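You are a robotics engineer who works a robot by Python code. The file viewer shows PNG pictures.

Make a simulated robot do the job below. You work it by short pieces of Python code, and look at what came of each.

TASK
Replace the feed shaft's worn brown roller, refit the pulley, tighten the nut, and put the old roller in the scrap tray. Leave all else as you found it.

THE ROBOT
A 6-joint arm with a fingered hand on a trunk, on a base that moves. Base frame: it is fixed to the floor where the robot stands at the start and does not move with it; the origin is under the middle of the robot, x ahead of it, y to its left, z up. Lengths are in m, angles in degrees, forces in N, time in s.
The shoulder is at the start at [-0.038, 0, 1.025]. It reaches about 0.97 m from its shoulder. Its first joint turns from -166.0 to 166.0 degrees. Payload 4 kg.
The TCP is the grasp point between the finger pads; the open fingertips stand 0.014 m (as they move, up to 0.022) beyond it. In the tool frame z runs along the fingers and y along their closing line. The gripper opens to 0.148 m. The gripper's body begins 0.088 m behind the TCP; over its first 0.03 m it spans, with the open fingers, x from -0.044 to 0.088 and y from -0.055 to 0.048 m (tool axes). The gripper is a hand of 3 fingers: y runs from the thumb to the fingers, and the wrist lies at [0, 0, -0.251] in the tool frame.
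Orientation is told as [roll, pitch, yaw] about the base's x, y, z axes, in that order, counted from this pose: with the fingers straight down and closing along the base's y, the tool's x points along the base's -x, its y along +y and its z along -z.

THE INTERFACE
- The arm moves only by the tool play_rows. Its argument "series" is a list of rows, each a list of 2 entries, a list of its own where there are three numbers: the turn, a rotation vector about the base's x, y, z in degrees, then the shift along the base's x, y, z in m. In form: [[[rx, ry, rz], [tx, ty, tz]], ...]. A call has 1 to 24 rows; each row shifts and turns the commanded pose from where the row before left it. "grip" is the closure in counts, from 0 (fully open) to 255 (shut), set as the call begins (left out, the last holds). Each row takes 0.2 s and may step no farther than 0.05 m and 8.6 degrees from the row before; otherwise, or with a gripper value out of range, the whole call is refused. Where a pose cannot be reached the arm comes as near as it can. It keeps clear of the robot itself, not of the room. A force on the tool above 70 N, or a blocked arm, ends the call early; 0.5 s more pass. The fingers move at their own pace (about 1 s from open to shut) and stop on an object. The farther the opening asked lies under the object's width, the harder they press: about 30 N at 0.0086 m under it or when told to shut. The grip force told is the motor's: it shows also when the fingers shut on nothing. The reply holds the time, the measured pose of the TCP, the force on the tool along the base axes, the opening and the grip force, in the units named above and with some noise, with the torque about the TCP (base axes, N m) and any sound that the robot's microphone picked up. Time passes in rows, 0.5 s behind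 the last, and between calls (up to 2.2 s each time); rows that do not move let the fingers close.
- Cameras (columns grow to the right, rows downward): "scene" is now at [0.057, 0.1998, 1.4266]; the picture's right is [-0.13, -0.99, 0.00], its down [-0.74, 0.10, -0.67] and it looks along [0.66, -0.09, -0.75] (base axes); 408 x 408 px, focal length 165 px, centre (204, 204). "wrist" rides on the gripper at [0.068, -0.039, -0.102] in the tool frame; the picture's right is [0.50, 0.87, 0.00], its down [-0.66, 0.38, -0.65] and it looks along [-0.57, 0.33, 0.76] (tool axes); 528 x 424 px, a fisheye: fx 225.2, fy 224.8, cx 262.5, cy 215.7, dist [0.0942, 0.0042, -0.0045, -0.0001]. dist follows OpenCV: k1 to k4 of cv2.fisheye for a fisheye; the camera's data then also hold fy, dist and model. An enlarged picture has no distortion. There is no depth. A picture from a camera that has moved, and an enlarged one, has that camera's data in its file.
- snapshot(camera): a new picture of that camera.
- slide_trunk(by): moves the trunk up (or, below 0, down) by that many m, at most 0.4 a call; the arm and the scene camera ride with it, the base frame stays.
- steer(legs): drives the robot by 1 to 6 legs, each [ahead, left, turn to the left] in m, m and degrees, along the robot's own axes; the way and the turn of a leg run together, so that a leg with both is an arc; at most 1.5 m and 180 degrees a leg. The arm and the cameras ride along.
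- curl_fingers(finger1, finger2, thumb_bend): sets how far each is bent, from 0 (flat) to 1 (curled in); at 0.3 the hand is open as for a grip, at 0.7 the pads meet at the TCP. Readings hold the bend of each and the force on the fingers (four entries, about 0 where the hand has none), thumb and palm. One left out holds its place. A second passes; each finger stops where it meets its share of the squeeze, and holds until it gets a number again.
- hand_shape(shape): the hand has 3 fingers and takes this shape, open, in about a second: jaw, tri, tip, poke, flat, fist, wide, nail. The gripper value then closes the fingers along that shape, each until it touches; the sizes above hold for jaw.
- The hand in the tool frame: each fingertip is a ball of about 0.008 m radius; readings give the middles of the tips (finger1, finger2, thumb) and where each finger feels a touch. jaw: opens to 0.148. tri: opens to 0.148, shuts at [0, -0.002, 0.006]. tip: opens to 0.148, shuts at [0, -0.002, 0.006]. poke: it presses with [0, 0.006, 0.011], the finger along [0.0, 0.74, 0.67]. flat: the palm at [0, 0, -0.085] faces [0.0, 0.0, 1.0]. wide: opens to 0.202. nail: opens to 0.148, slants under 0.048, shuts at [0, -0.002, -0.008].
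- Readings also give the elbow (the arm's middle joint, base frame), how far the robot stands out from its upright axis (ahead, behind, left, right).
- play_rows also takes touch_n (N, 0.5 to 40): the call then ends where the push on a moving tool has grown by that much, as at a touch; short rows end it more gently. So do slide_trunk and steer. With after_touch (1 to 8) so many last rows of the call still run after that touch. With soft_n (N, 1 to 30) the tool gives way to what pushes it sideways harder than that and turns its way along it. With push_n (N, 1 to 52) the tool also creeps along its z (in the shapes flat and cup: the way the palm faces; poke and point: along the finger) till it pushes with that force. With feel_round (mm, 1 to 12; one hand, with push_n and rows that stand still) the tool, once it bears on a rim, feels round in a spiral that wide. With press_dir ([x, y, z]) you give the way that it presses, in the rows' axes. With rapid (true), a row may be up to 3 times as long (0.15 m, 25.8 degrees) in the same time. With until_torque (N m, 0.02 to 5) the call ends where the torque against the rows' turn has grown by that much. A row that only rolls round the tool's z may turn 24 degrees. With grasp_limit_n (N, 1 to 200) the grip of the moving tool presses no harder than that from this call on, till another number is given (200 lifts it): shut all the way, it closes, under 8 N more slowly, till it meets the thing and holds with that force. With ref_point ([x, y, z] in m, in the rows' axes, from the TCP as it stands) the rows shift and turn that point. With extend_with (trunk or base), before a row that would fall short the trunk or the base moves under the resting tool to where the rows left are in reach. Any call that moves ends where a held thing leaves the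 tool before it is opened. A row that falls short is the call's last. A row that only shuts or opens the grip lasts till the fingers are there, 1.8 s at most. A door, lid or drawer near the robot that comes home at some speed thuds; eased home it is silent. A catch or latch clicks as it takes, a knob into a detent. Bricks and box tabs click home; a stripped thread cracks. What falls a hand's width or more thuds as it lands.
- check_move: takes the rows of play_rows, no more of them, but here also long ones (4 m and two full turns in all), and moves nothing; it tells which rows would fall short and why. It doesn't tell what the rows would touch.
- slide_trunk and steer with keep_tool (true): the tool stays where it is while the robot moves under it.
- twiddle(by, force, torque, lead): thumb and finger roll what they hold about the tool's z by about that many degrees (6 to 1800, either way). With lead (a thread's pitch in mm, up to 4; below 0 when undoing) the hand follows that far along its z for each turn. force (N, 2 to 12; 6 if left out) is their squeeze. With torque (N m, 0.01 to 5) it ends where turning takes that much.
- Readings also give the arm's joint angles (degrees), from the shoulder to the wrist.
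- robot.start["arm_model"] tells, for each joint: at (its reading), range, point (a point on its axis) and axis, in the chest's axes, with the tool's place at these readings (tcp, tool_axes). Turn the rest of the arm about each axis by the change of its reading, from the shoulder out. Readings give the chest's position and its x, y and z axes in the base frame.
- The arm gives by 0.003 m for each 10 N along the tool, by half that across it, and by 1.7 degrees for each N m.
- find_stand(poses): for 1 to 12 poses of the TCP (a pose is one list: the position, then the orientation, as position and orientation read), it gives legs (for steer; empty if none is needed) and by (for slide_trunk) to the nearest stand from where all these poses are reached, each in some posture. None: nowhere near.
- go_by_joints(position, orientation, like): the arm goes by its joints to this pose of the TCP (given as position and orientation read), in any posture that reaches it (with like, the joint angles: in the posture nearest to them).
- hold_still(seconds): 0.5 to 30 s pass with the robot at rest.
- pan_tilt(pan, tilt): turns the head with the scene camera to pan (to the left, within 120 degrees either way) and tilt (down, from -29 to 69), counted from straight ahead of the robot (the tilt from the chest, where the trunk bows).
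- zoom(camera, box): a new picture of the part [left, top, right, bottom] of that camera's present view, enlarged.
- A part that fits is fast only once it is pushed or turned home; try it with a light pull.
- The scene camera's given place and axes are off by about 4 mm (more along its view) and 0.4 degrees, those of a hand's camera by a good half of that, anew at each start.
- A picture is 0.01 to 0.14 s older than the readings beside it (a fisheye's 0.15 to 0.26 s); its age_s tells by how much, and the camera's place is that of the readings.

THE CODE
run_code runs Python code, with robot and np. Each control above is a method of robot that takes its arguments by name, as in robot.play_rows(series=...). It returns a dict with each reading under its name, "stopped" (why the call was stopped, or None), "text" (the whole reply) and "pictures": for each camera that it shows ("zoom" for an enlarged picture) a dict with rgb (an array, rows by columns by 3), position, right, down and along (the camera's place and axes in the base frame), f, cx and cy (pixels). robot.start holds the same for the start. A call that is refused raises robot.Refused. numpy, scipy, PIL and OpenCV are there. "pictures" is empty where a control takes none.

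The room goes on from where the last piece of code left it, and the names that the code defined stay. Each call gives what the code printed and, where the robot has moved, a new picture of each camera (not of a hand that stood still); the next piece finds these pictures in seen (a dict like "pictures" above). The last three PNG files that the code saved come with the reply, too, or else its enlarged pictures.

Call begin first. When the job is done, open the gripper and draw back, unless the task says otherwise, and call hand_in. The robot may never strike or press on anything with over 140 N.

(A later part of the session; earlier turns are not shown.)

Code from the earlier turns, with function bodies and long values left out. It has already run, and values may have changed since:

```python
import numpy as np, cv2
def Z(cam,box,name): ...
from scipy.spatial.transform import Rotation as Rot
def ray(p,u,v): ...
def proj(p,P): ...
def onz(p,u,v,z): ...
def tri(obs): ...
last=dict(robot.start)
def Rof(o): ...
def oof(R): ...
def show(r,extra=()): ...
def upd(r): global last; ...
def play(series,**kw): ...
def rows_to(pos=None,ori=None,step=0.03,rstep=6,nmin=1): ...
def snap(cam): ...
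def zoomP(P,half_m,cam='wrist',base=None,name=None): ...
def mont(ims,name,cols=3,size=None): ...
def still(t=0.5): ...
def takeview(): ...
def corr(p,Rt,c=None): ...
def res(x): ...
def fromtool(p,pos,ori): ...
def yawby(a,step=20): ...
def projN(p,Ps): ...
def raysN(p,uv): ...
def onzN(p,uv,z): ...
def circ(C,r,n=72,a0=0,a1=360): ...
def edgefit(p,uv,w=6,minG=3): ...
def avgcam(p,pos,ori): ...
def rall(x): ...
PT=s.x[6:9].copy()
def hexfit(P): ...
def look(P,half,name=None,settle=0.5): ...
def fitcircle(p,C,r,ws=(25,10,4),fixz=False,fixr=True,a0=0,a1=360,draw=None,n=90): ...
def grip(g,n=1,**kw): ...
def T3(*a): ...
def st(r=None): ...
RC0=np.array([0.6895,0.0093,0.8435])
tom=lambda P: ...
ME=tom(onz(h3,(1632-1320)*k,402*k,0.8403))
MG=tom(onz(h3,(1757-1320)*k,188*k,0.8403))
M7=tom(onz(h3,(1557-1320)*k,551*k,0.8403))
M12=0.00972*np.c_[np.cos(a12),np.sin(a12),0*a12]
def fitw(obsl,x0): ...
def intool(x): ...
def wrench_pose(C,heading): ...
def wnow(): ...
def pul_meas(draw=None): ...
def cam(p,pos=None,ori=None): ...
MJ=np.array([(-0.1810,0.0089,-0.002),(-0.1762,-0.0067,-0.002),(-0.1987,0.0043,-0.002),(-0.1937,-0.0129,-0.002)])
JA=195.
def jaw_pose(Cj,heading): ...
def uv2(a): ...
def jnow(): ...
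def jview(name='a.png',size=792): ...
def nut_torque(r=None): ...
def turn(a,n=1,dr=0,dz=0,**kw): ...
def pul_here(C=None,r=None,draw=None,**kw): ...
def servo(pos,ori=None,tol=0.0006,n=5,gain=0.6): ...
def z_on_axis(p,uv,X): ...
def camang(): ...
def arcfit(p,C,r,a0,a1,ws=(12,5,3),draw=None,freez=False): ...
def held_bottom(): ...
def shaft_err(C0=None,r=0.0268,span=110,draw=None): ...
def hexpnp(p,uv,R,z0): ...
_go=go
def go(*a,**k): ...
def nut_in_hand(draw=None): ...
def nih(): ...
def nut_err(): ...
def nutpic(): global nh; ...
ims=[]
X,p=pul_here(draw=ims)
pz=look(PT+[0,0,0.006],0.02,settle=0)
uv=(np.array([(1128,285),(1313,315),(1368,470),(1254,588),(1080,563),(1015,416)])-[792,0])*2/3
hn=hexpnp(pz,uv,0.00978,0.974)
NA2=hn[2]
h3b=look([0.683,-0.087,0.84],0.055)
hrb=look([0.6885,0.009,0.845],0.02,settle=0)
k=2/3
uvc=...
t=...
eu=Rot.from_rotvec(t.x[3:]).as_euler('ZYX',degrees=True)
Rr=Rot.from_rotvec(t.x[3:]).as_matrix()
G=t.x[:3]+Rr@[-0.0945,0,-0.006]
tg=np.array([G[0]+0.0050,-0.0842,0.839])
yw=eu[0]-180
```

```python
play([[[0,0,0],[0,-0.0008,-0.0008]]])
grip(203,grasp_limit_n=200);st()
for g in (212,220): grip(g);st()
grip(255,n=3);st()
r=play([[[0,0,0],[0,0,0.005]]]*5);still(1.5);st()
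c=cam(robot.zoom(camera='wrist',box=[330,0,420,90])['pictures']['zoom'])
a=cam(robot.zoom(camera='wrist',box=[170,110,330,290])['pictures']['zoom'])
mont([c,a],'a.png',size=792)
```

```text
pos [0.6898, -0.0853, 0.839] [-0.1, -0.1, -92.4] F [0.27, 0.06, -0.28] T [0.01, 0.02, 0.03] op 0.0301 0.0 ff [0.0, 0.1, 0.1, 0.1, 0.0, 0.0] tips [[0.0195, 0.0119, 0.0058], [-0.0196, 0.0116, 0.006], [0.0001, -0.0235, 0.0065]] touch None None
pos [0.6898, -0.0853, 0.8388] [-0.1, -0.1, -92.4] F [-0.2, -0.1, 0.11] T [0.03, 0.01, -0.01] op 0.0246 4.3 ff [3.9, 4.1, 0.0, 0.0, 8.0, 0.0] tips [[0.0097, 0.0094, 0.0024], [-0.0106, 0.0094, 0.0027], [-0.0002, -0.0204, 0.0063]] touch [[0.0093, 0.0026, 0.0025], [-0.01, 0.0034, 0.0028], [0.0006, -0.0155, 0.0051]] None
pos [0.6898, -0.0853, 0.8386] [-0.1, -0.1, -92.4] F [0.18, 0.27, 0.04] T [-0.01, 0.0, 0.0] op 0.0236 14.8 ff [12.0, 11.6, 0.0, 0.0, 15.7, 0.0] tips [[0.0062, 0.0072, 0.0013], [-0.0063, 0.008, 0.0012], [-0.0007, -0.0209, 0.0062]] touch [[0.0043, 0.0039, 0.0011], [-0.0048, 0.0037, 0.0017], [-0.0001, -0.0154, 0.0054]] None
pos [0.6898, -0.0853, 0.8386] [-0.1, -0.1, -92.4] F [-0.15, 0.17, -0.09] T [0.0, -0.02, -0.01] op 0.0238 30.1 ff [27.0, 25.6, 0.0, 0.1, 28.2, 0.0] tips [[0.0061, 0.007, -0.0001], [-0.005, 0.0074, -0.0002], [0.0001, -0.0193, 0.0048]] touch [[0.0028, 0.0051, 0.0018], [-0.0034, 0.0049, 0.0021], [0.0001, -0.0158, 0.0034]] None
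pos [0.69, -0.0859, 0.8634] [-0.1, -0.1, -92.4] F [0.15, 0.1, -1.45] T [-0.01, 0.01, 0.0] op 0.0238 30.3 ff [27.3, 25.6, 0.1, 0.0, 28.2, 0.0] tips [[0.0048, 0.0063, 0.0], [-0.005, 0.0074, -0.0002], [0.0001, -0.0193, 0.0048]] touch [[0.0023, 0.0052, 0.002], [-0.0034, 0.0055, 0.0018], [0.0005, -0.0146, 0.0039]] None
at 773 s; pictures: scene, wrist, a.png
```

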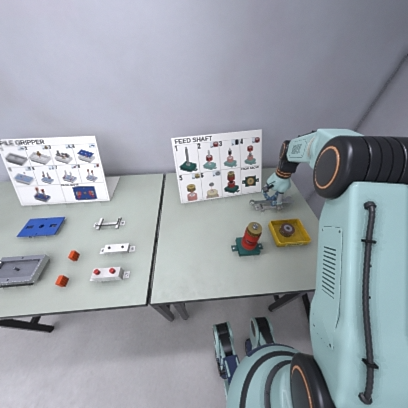

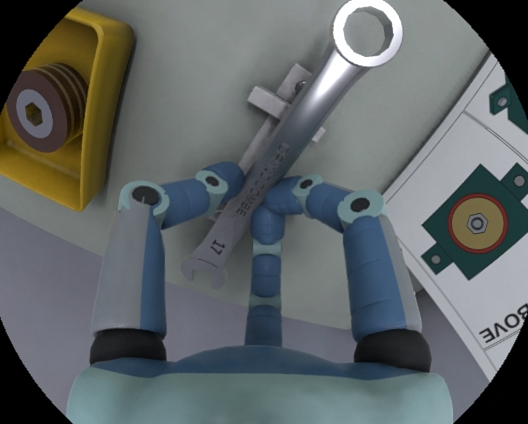

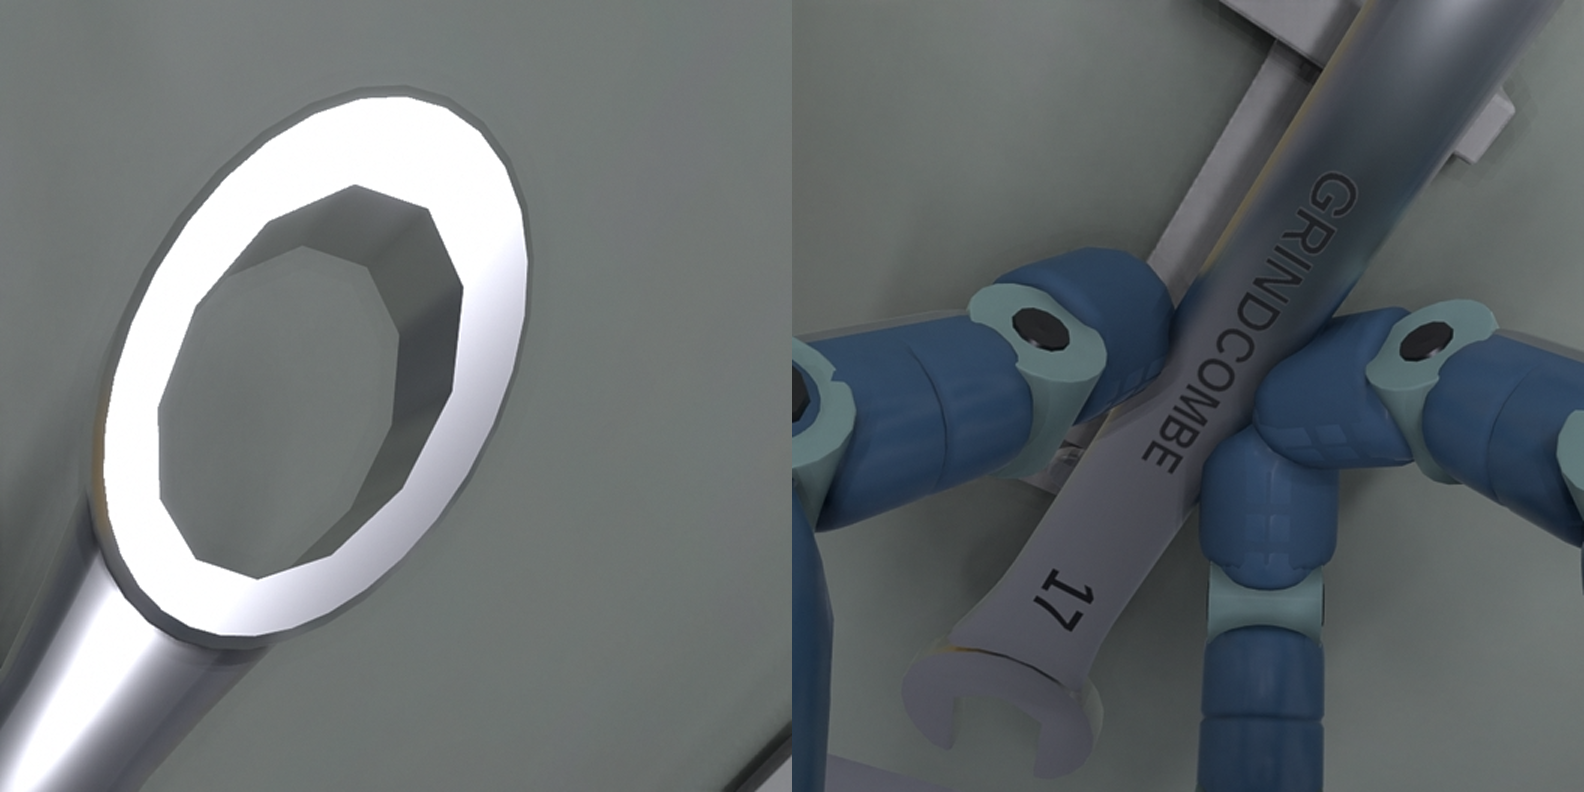

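```python
k=2/3
uvc=np.array([(355,184),(428,208),(463,287),(453,389),(403,489),(332,555),(257,579),(196,559),(160,498),(158,409),(196,304),(270,221)])*k
uvb=np.array([(302,245),(368,267),(399,336),(392,424)])*k
MB=M12[[0,1,2,3]]-[0,0,0.0113]
t=fitw([(c,M12,uvc,1),(c,MB,uvb,1),(a,[MG,ME,M7,MJ[0],MJ[1],MJ[2],MJ[3]],(np.array([(1334,194),(1162,459),(1071,633),(956,697),(1043,723),(949,750),(1035,775)])-[792,0])*k,0.7)],np.r_[RC0+[0,0,0.028],0,0,np.radians(87)])
print(t.x[:3],Rot.from_rotvec(t.x[3:]).as_euler('ZYX',degrees=True),t.fun.std(),t.fun[-14:],intool(t.x)[0])
wp,wR=intool(t.x)
NA=NA2;H=NA+180-JA
go([0.66,-0.087,0.95],None,step=0.02,quiet=True)
go([0.60,-0.04,1.025],None,step=0.02,quiet=True)
pos,ori=jaw_pose(np.r_[PT[:2],1.025]-0.023*uv2(H+JA),H);print(H,pos,ori)
go(pos,ori,step=0.02,rstep=5,quiet=True)
pos,ori=jaw_pose(np.r_[PT[:2],0.982]-0.023*uv2(H+JA),H)
go(pos,ori,step=0.01,quiet=True)
pos,ori=jaw_pose(np.r_[PT[:2],0.976]-0.023*uv2(H+JA),H)
servo(pos,ori,n=3,tol=0.001);still();st()
p,s1=jview();print(jnow())
```

```text
[0.6851 0.0077 0.8721] [ 89.0367  -1.6799 -10.4275] 0.7730653786058979 [-0.9946  0.802   1.1799  1.4701  1.6031 -0.5471 -0.3106 -0.0415 -2.4094
 -1.2241  0.7825  0.0463  0.2491  0.027 ] [ 0.0933 -0.0088 -0.0089]
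5.543941916996857 [0.6047 0.0999 1.02  ] [ -10.4886   -2.0101 -175.5476]
servo 2 [0.6051, 0.0991, 0.9711] [-10.6, -2.2, -175.5]
pos [0.6051, 0.099, 0.9711] [-10.6, -2.2, -175.5] F [0.02, 0.31, -1.41] T [0.0, 0.01, 0.01] op 0.0238 29.6 ff [30.2, 28.1, 0.1, 0.0, 27.8, 0.0] tips [[0.0048, 0.0063, 0.0], [-0.005, 0.0074, -0.0002], [0.0002, -0.0186, 0.0055]] touch [[0.0032, 0.0052, 0.0022], [-0.0022, 0.0065, 0.0012], [0.0003, -0.0153, 0.0041]] None
(array([0.5155, 0.0953, 0.9765]), array([5.5876, 0.1877, 0.1149]))
at 784 s; pictures: scene, wrist, a.png
```

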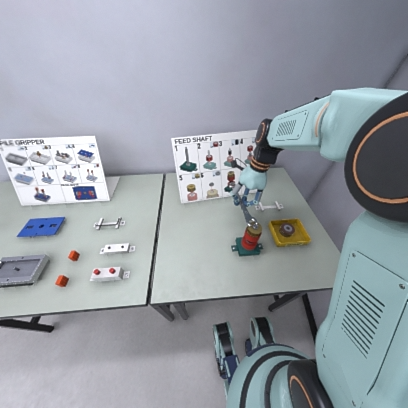

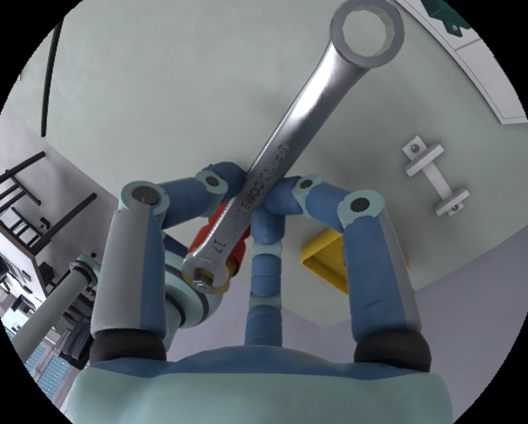

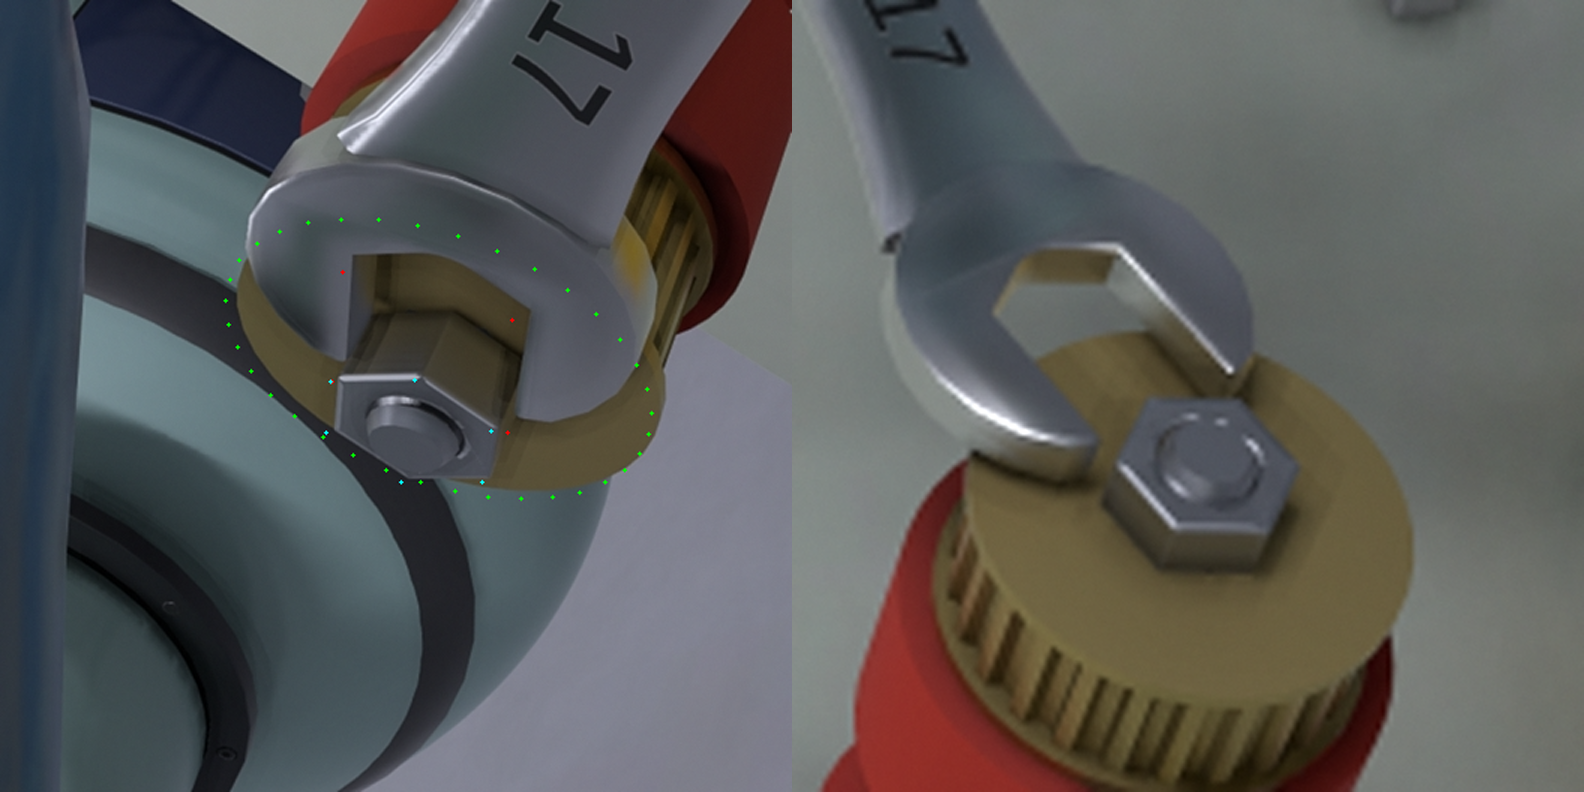

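```python
k=2/3
nutuv=np.array([(338,375),(422,374),(499,428),(492,477),(409,477),(334,425)])*k
jawuv=np.array([(353,255),(531,310),(345,361),(517,417)])*k
for zn,zj in ((0.974,0.975),(0.974,0.976)):
    N=onzN(p,nutuv,zn);J=onzN(p,jawuv,zj);cN,rN,aN=hexfit(N)
    u=(J[2]+J[3]-J[0]-J[1]);u/=np.linalg.norm(u);n=np.array([-u[1],u[0],0])
    print(cN,rN,aN,'jaw dir',np.degrees(np.arctan2(u[1],u[0]))%360,'lat',(J-cN)@n*1000,'along',(J-cN)@u*1000)
ks=408/792
nuts=(np.array([(1151,399),(1243,399),(1300,468),(1266,533),(1170,531),(1114,465)])-[792,0])*ks
jaws=(np.array([(993,312),(1118,246),(1100,439),(1232,374)])-[792,0])*ks
N=onzN(s1,nuts,0.974);cN,rN,aN=hexfit(N)
for dz in (0,0.001,0.002):
    J=onzN(s1,jaws,0.974+dz);u=(J[2]+J[3]-J[0]-J[1]);u/=np.linalg.norm(u);n=np.array([-u[1],u[0],0])
    print(cN,rN,aN,'jaw dir',np.degrees(np.arctan2(u[1],u[0]))%360,'lat',(J-cN)@n*1000,'along',(J-cN)@u*1000)
```

```text
[0.4952 0.088  0.974 ] 0.009724505211468483 19.657403094748858 jaw dir 201.53491472607755 lat [-7.0964 10.1067 -7.3512 10.3615] along [-27.1112 -26.8642  -9.6135  -8.8478]
[0.4952 0.088  0.974 ] 0.009724505211468483 19.657403094748858 jaw dir 201.5349147260778 lat [-6.7024 10.3304 -6.9547 10.5827] along [-28.6085 -28.3639 -11.284  -10.5259]
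[0.4909 0.0872 0.974 ] 0.009781225325833894 19.36455498479429 jaw dir 199.286513016779 lat [-7.8543  9.7817 -7.9688  9.8962] along [-26.3823 -27.2489  -7.8697  -8.0793]
[0.4909 0.0872 0.974 ] 0.009781225325833894 19.36455498479429 jaw dir 199.28651301677894 lat [-8.4791  9.118  -8.5932  9.2322] along [-25.896  -26.7608  -7.4244  -7.6336]
[0.4909 0.0872 0.974 ] 0.009781225325833894 19.36455498479429 jaw dir 199.28651301677883 lat [-9.1038  8.4543 -9.2177  8.5682] along [-25.4098 -26.2726  -6.9791  -7.1878]
at 784 s; pictures: none, as the robot has not moved
```

```python
play([[[0,0,0],0.0012*uv2(110.5)]])
r=play([[[0,0,0],0.001*uv2(200.2)]]*23,touch_n=4);st()
still();st();print(nut_torque())
p,s1=jview();print(jnow())
```

```text
pos [0.5857, 0.0941, 0.9713] [-10.6, -2.2, -175.5] F [2.7, 0.3, -1.0] T [0.01, -0.03, 0.02] op 0.0233 29.8 ff [31.0, 29.9, 0.0, 0.0, 28.2, 0.1] tips [[0.0048, 0.0063, 0.0], [-0.0038, 0.0071, 0.0011], [0.0002, -0.0186, 0.0055]] touch [[0.0029, 0.0054, 0.0015], [-0.002, 0.0056, 0.0022], [0.0005, -0.0152, 0.0047]] None
pos [0.5856, 0.0942, 0.9713] [-10.6, -2.2, -175.5] F [3.21, -0.15, -1.24] T [0.0, -0.04, 0.01] op 0.0233 29.4 ff [31.0, 29.9, 0.0, 0.0, 28.3, 0.0] tips [[0.0048, 0.0063, 0.0], [-0.0038, 0.0071, 0.0011], [0.0002, -0.0186, 0.0055]] touch [[0.0027, 0.0049, 0.0018], [-0.0013, 0.0065, 0.0015], [-0.0009, -0.0148, 0.0052]] None
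{'Tz': -0.02, 'Fr': 3.2, 'Ft': -0.4, 'Fz': -1.2, 'ang': 3.7, 'rad': 0.0923}
(array([0.496 , 0.0905, 0.9767]), array([5.5876, 0.1877, 0.1149]))
at 790 s; pictures: scene, wrist, a.png
```

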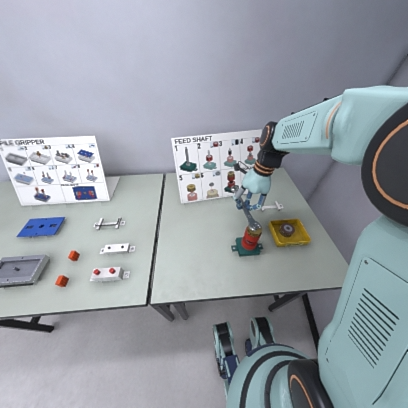

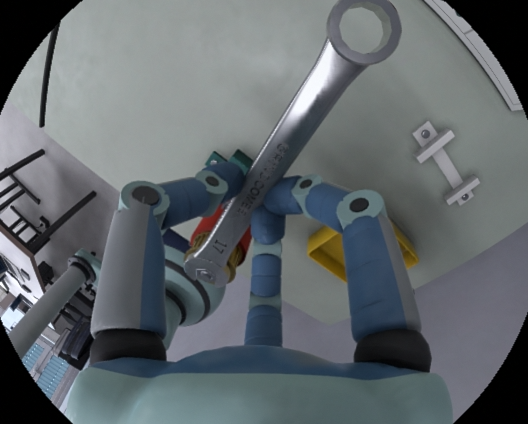

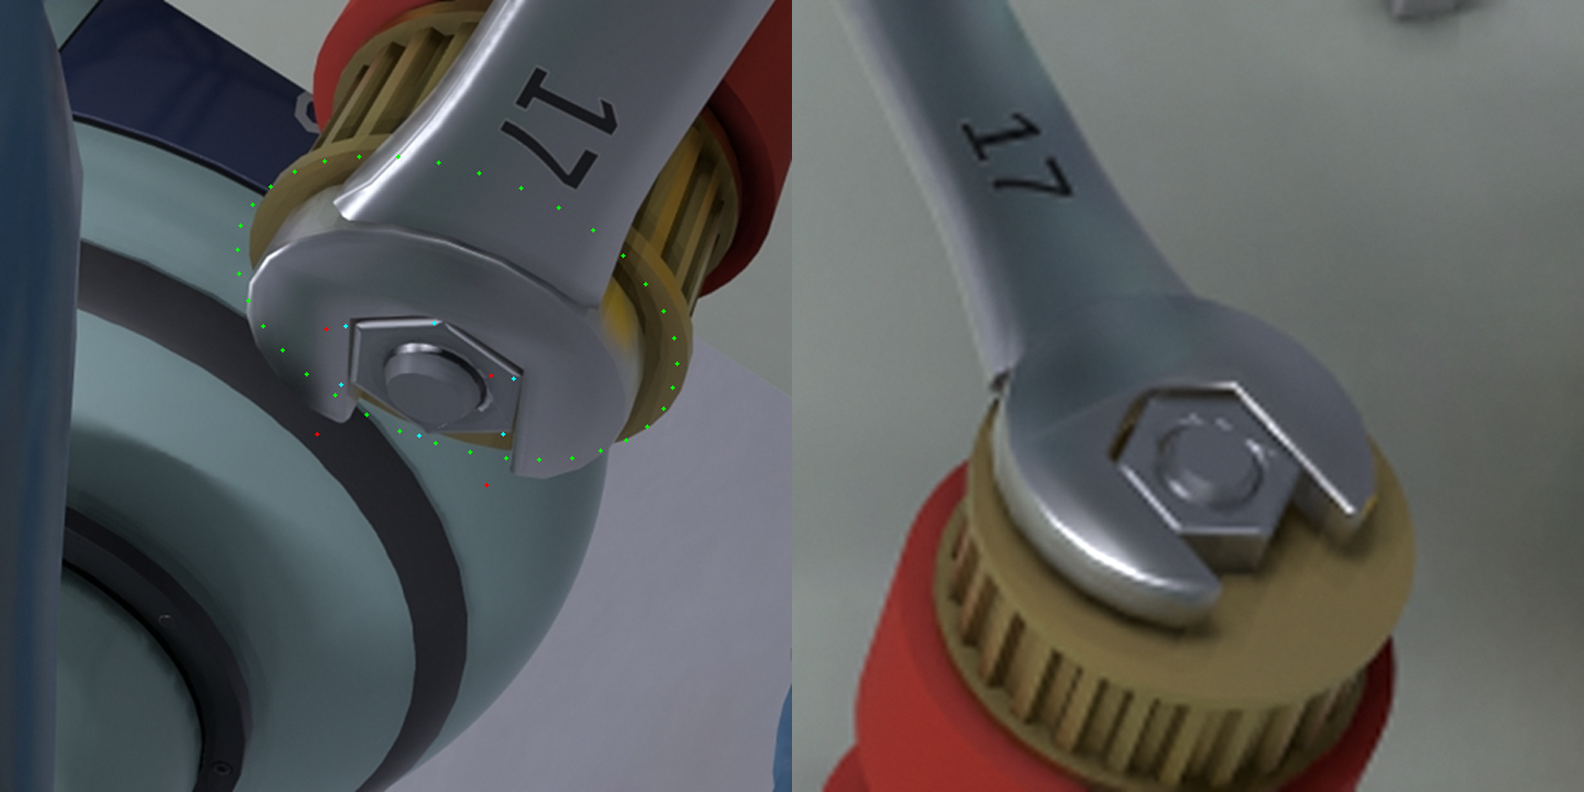

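```python
for i in range(10):
    fr=nut_torque()['Fr']
    r=turn(-3,3,dr=(0.0004 if fr>5.5 else (-0.0004 if fr<1.5 else 0)));still();q=nut_torque();print(q,last['opening'],r['stopped'],[l for l in r['text'].split('\n') if 'sound' in l or 'heard' in l])
    if q['Tz']>0.85 or r['stopped']: break
p,s1=jview();st()
```

```text
{'Tz': 0.07, 'Fr': 4.3, 'Ft': 0.3, 'Fz': -1.3, 'ang': 1.5, 'rad': 0.0911} 0.023 None []
{'Tz': 0.2, 'Fr': 5.7, 'Ft': 2.1, 'Fz': -1.3, 'ang': -2.0, 'rad': 0.0918} 0.023 None []
{'Tz': 0.25, 'Fr': 3.5, 'Ft': 2.3, 'Fz': -1.4, 'ang': -5.1, 'rad': 0.0905} 0.0229 None []
{'Tz': 0.33, 'Fr': 5.8, 'Ft': 3.6, 'Fz': -1.9, 'ang': -7.9, 'rad': 0.0911} 0.0229 None []
{'Tz': 0.37, 'Fr': 4.7, 'Ft': 4.2, 'Fz': -1.2, 'ang': -11.3, 'rad': 0.0905} 0.0227 None []
{'Tz': 0.5, 'Fr': 1.7, 'Ft': 5.0, 'Fz': -2.1, 'ang': -13.6, 'rad': 0.0922} 0.0221 None []
{'Tz': 0.62, 'Fr': 4.6, 'Ft': 6.4, 'Fz': -1.8, 'ang': -15.7, 'rad': 0.0905} 0.0221 None []
{'Tz': 0.75, 'Fr': 2.3, 'Ft': 7.4, 'Fz': -2.0, 'ang': -19.2, 'rad': 0.0905} 0.022 None []
{'Tz': 0.78, 'Fr': 0.6, 'Ft': 7.3, 'Fz': -1.5, 'ang': -21.3, 'rad': 0.0904} 0.022 None []
{'Tz': 0.75, 'Fr': 3.7, 'Ft': 7.5, 'Fz': -1.6, 'ang': -24.9, 'rad': 0.0919} 0.0216 None []
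pos [0.5769, 0.0495, 0.9713] [-10.8, -2.3, 154.5] F [6.5, 5.29, -1.55] T [0.03, -0.03, 0.06] op 0.0216 29.5 ff [25.5, 29.0, 0.0, 0.1, 35.4, 0.0] tips [[0.0059, 0.0048, -0.0003], [-0.0052, 0.0064, 0.0005], [0.0007, -0.021, 0.007]] touch [[0.002, 0.0033, 0.0011], [-0.0021, 0.0026, 0.0022], [0.0003, -0.0172, 0.0048]] None
at 804 s; pictures: scene, wrist, a.png
```

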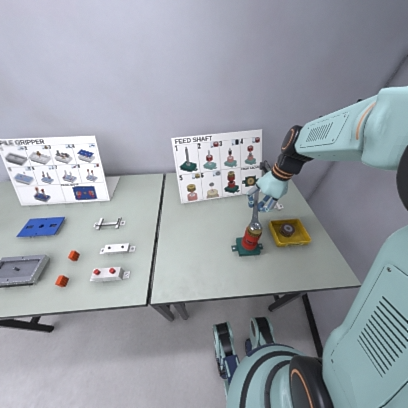

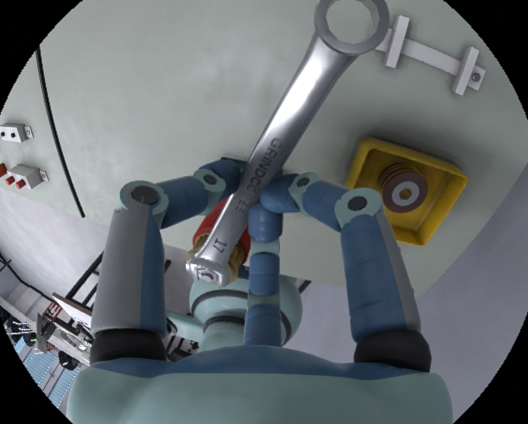

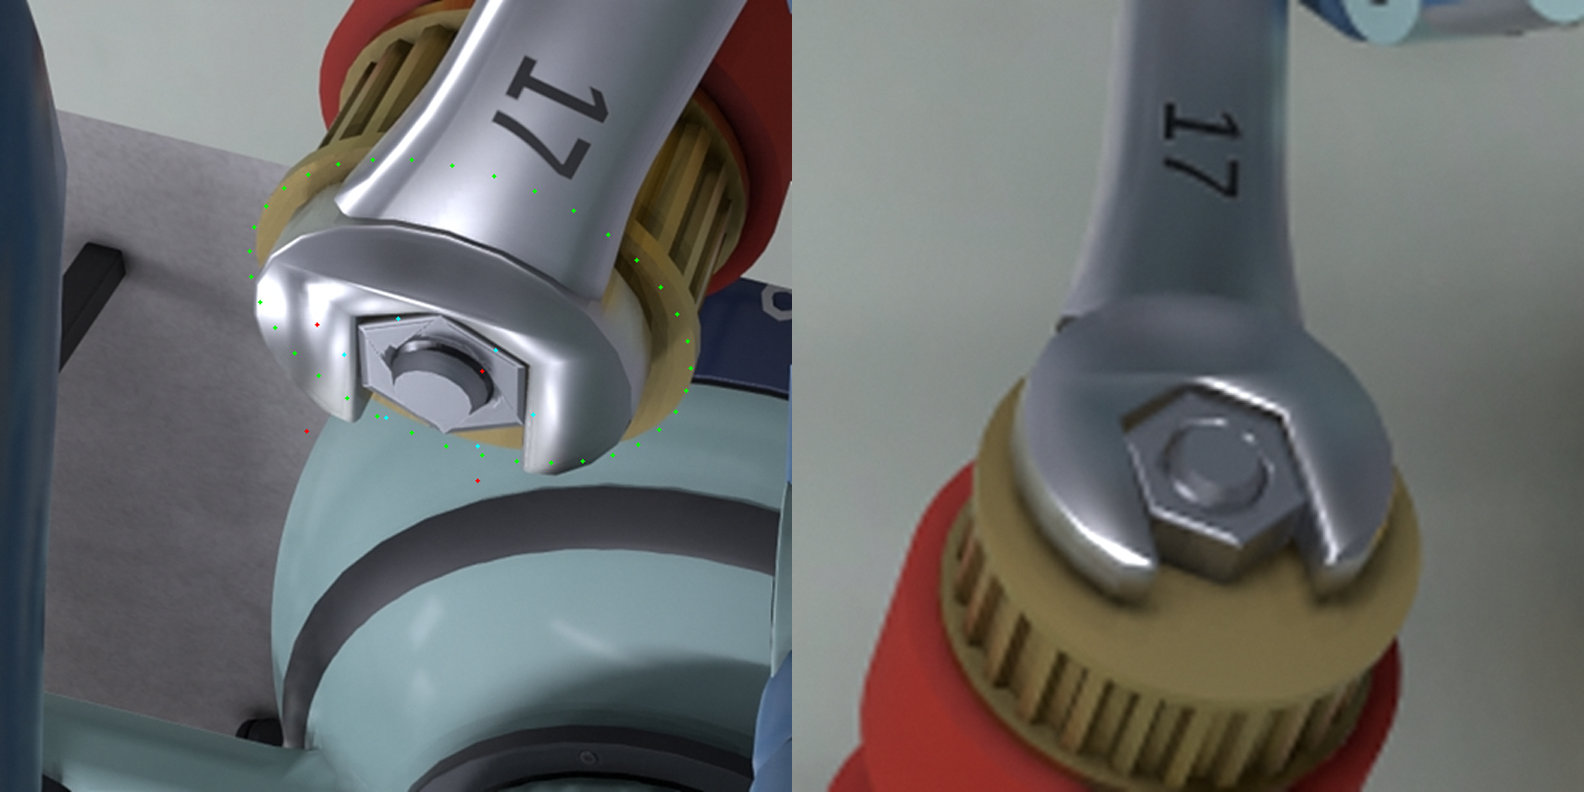

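```python
ks=408/792
print(hexfit(onzN(s1,(np.array([(1192,390),(1283,419),(1307,495),(1241,544),(1149,515),(1125,439)])-[792,0])*ks,0.974)))
for i in range(5):
    fr=nut_torque()['Fr']
    r=turn(-2,3,dr=(0.0004 if fr>5.5 else (-0.0004 if fr<2 else 0)));q0=nut_torque();still();q=nut_torque();print(q0['Tz'],q,last['opening'],r['stopped'],[k for k in r if k not in robot.start])
    if q['Tz']>1.0 or r['stopped']: break
p,s1=jview();st()
```

```text
(array([0.4911, 0.0869, 0.974 ]), np.float64(0.009868583305922078), np.float64(57.8779453865673))
0.74 {'Tz': 0.8, 'Fr': 1.0, 'Ft': 7.9, 'Fz': -1.1, 'ang': -26.6, 'rad': 0.092} 0.0213 None ['touch', "joints allow a turn about the tool's z of"]
1.25 {'Tz': 1.28, 'Fr': 0.6, 'Ft': 12.5, 'Fz': -1.6, 'ang': -27.7, 'rad': 0.0909} 0.0216 None ['touch', "joints allow a turn about the tool's z of"]
pos [0.574, 0.046, 0.9729] [-10.9, -2.0, 150.7] F [6.37, 10.83, -1.65] T [0.06, -0.05, 0.14] op 0.0216 29.7 ff [23.7, 24.5, 0.1, 0.1, 37.9, 0.0] tips [[0.0054, 0.0041, 0.001], [-0.004, 0.0048, 0.0011], [0.0001, -0.022, 0.0067]] touch [[0.0029, 0.0018, 0.0012], [-0.0011, 0.0025, 0.0011], [0.0, -0.0183, 0.0054]] None
at 807 s; pictures: scene, wrist, a.png
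```

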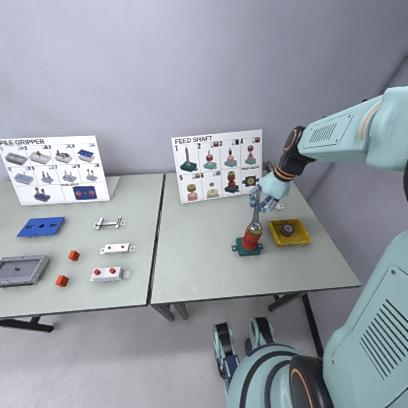

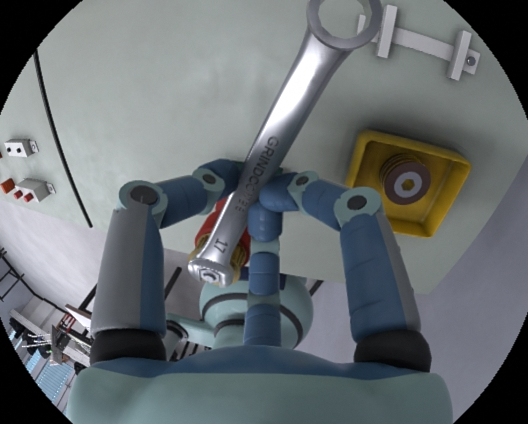

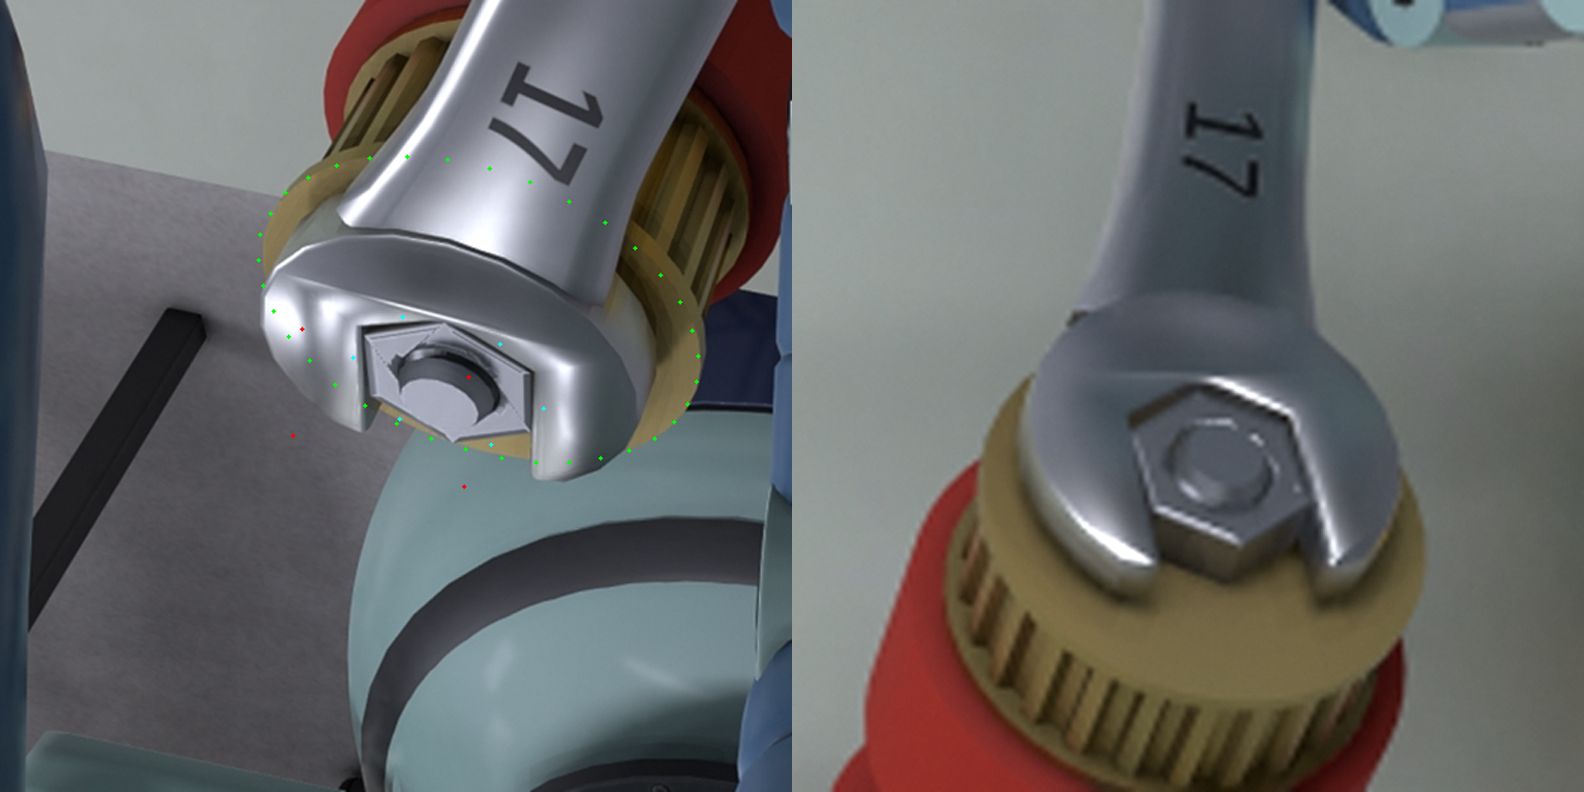

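```python
print(hexfit(onzN(s1,(np.array([(1201,389),(1288,421),(1310,498),(1241,545),(1152,513),(1131,436)])-[792,0])*ks,0.974)))
for i in range(8):
    r=turn(1.2,2);still();q=nut_torque();print(q)
    if q['Tz']<0.12: break
p,s1=jview()
```

```text
(array([0.4911, 0.0869, 0.974 ]), np.float64(0.009849589345462583), np.float64(55.57525619317704))
{'Tz': 0.82, 'Fr': 0.9, 'Ft': 8.6, 'Fz': -0.8, 'ang': -27.7, 'rad': 0.0912}
{'Tz': 0.59, 'Fr': 0.3, 'Ft': 6.1, 'Fz': -1.1, 'ang': -27.4, 'rad': 0.0915}
{'Tz': 0.13, 'Fr': 1.3, 'Ft': 1.8, 'Fz': -1.1, 'ang': -26.7, 'rad': 0.0902}
{'Tz': 0.1, 'Fr': 0.4, 'Ft': 1.5, 'Fz': -0.8, 'ang': -26.2, 'rad': 0.0927}
at 812 s; pictures: scene, wrist, a.png
```

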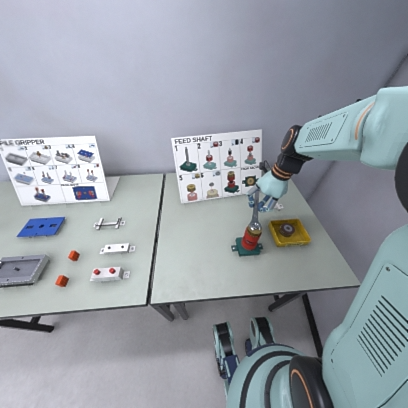

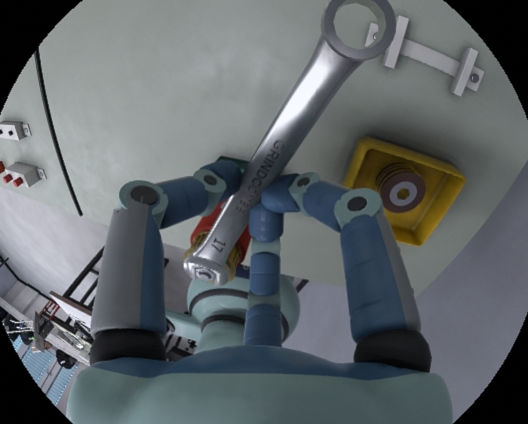

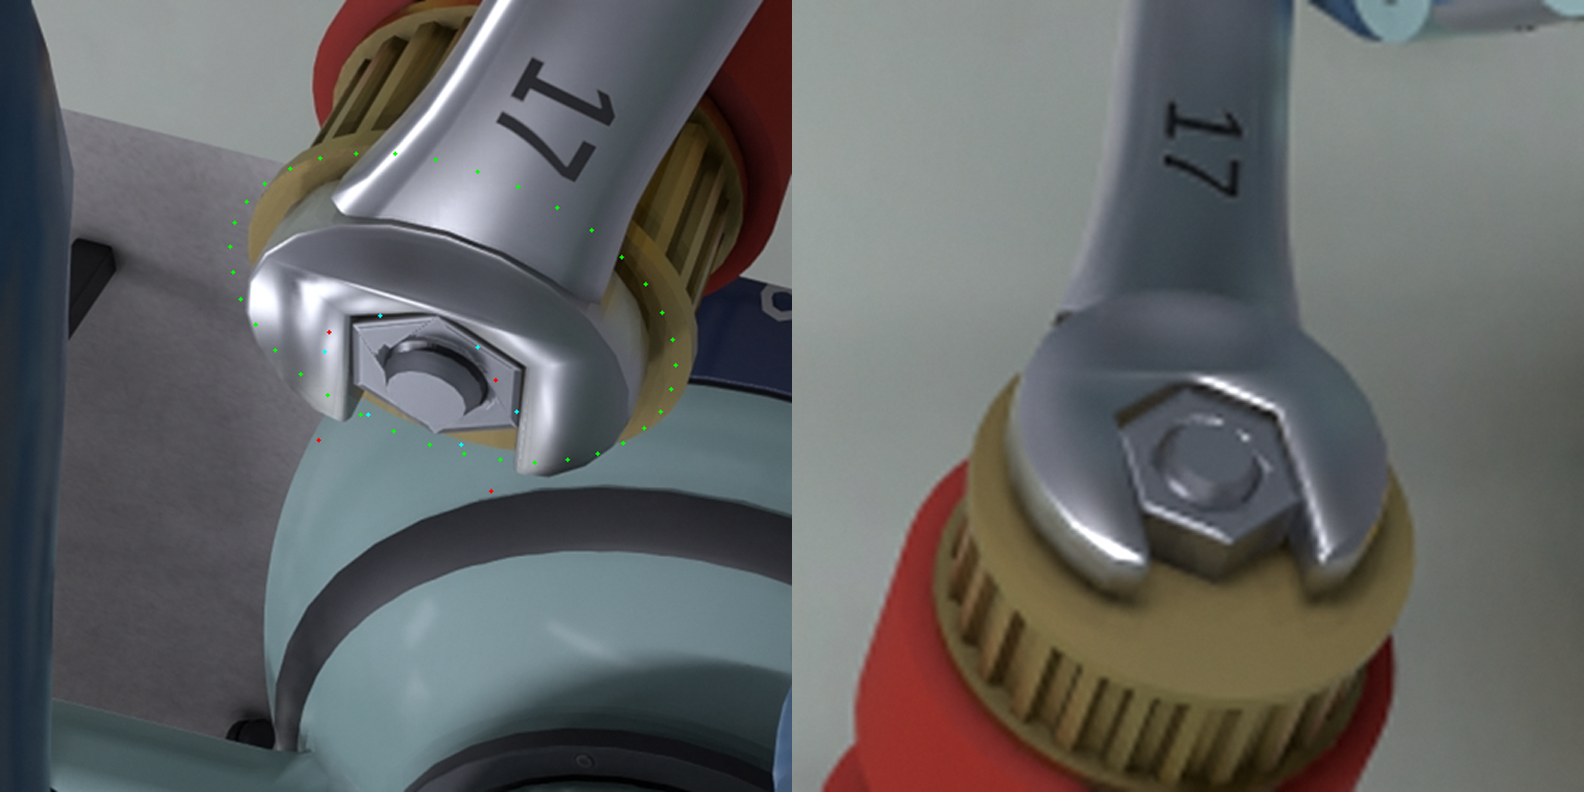

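```python
r=play([[[0,0,0],0.0015*uv2(-4.5)]]*18,touch_n=6);st()
assert not r['stopped']
play([[[0,0,0],[0,0,0.01]]]*5);still();st()
c=cam(robot.zoom(camera='wrist',box=[320,0,410,90])['pictures']['zoom'])
a=cam(robot.zoom(camera='wrist',box=[170,110,330,290])['pictures']['zoom'])
mont([c,a],'a.png',size=792)
```

```text
pos [0.6016, 0.0489, 0.9721] [-10.7, -2.1, 155.2] F [-0.6, 0.5, -2.4] T [0.0, -0.02, 0.0] op 0.0215 30.2 ff [31.4, 21.7, 0.0, 0.0, 33.6, 0.0] tips [[0.0058, 0.0052, 0.0013], [-0.0042, 0.007, 0.0011], [-0.0001, -0.0214, 0.0065]] touch [[0.004, 0.0017, 0.0025], [-0.0021, 0.0033, 0.0019], [0.0004, -0.0164, 0.0047]] None
pos [0.6034, 0.0486, 1.0204] [-10.7, -2.1, 155.2] F [-0.34, 0.29, -1.6] T [0.01, 0.01, 0.01] op 0.0219 29.7 ff [31.2, 21.5, 0.0, 0.0, 33.3, 0.0] tips [[0.0058, 0.0052, 0.0013], [-0.0039, 0.006, 0.0009], [-0.0001, -0.0214, 0.0065]] touch [[0.0042, 0.0016, 0.0022], [-0.0018, 0.0036, 0.0008], [0.0003, -0.0173, 0.0052]] None
at 818 s; pictures: scene, wrist, a.png
```

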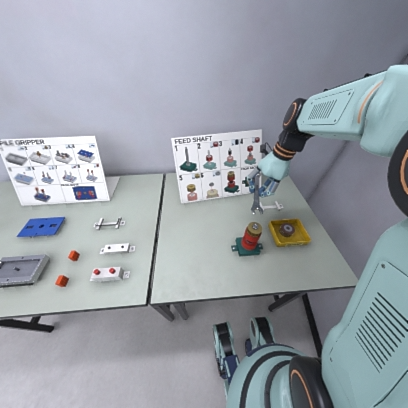

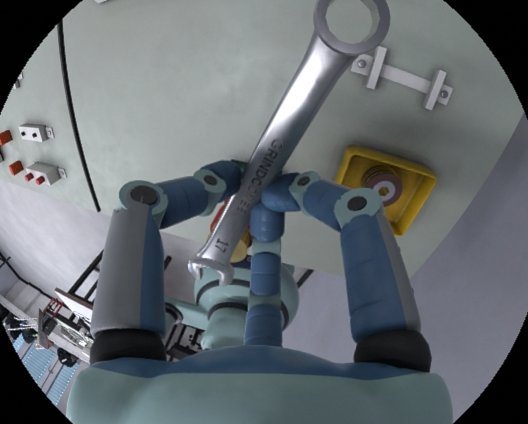

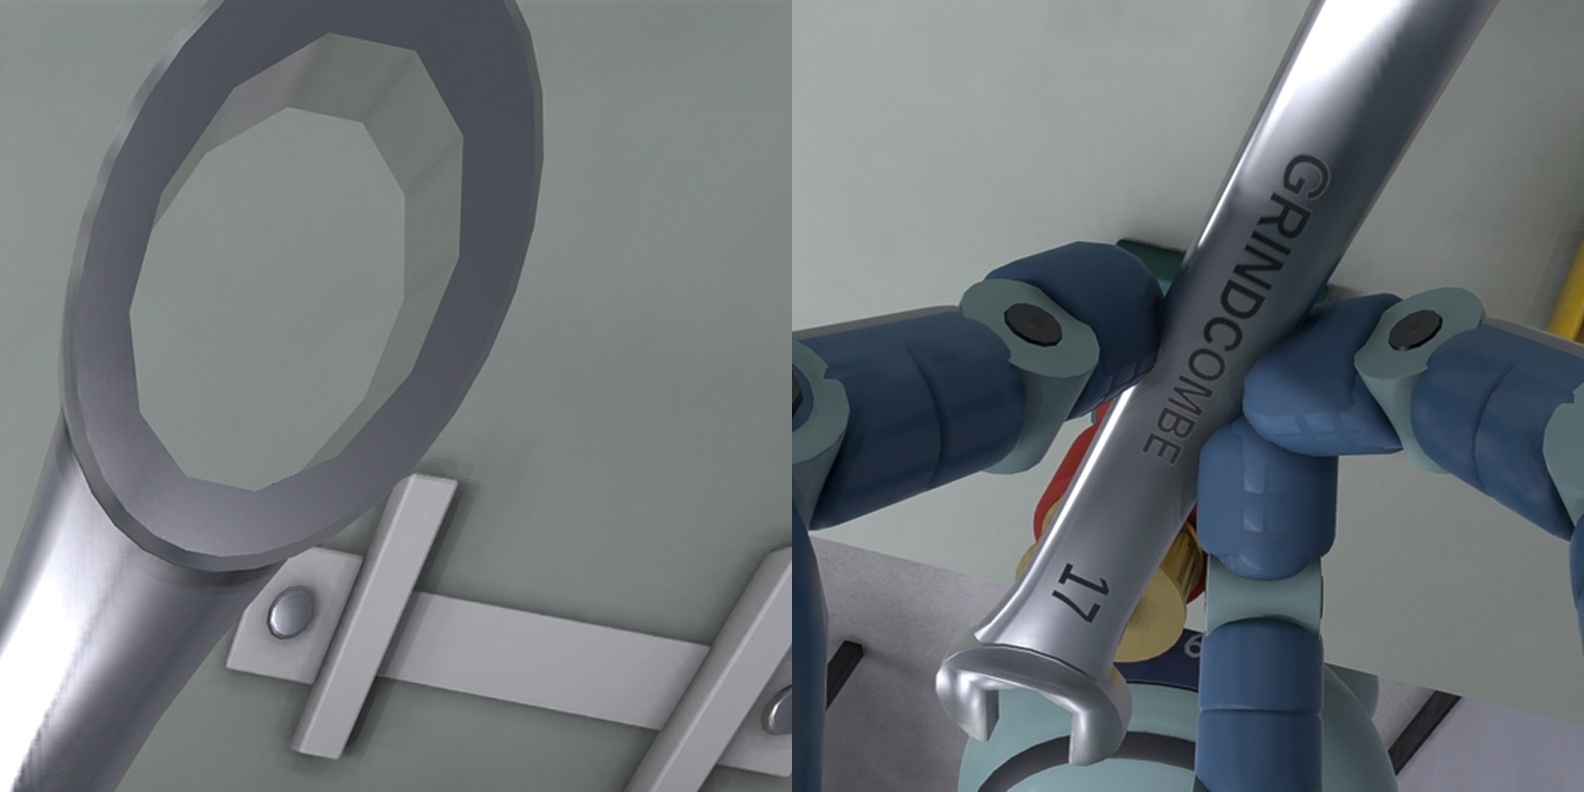

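```python
k=2/3
uvc=np.array([(330,33),(415,50),(463,135),(459,257),(413,374),(337,457),(256,492),(185,476),(139,412),(130,312),(162,193),(234,88)])*k
uvb=np.array([(288,107),(363,122),(405,193),(404,298)])*k
C,R=wnow()
t=fitw([(c,M12,uvc,1),(c,MB,uvb,1),(a,[MG,ME,M7,MJ[0],MJ[1],MJ[2],MJ[3]],(np.array([(1305,177),(1161,449),(1089,623),(986,691),(1073,712),(985,741),(1071,763)])-[792,0])*k,0.7)],np.r_[C,Rot.from_matrix(R).as_rotvec()])
print(t.x[:3],Rot.from_rotvec(t.x[3:]).as_euler('ZYX',degrees=True),t.fun.std(),intool(t.x)[0])
wp,wR=intool(t.x)
pos,ori=wrench_pose(RC0+[-0.06,0,0.185],86.5);go(pos,ori,step=0.02,rstep=5)
pos,ori=wrench_pose(RC0+[0,0,0.10],86.5);go(pos,ori,step=0.02,rstep=5)
pos,ori=wrench_pose(RC0+[0,0,0.012],86.5);go(pos,ori,step=0.02,rstep=5);servo(pos,ori,n=3,tol=0.001);still();st();print(wnow()[0])
mont([zoomP([0.683,-0.085,0.845],0.12,cam='scene')],'a.png',size=792)
```

```text
[0.6945 0.023  1.031 ] [-19.7361  -2.4512   0.9055] 0.8399472494511095 [ 0.093  -0.0173 -0.011 ]
{'clock': 823.2, 'position': [0.628, -0.0884, 1.025], 'orientation': [-9.4, -4.4, -98.4], 'wrist_force': [0.3, -0.3, -1.8], 'torque': [0.02, 0.0, 0.01], 'opening': 0.0219, 'grip_force': 30.3, 'stopped': None}
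{'clock': 824.9, 'position': [0.6897, -0.0852, 0.9363], 'orientation': [-9.5, -4.4, -98.5], 'wrist_force': [-0.7, 0.0, -1.2], 'torque': [-0.03, 0.01, -0.02], 'opening': 0.0219, 'grip_force': 30.8, 'stopped': None}
{'clock': 826.4, 'position': [0.6928, -0.0836, 0.8501], 'orientation': [-9.5, -4.5, -99.0], 'wrist_force': [0.6, 0.3, -1.3], 'torque': [0.03, -0.05, 0.0], 'opening': 0.0218, 'grip_force': 30.4, 'stopped': None}
servo 2 [0.6912, -0.0852, 0.8487] [-9.6, -4.5, -98.8]
pos [0.6912, -0.0853, 0.8486] [-9.9, -4.5, -98.8] F [0.35, 0.02, -1.17] T [-0.01, 0.01, 0.0] op 0.0218 30.3 ff [30.5, 21.5, 0.0, 0.1, 32.6, 0.0] tips [[0.0058, 0.0052, 0.0013], [-0.0039, 0.0072, 0.0006], [-0.0001, -0.0214, 0.0065]] touch [[0.0042, 0.0022, 0.0015], [-0.0017, 0.0029, 0.0029], [0.0004, -0.0161, 0.0051]] None
[0.6905 0.0097 0.8551]
at 829 s; pictures: scene, wrist, a.png
```

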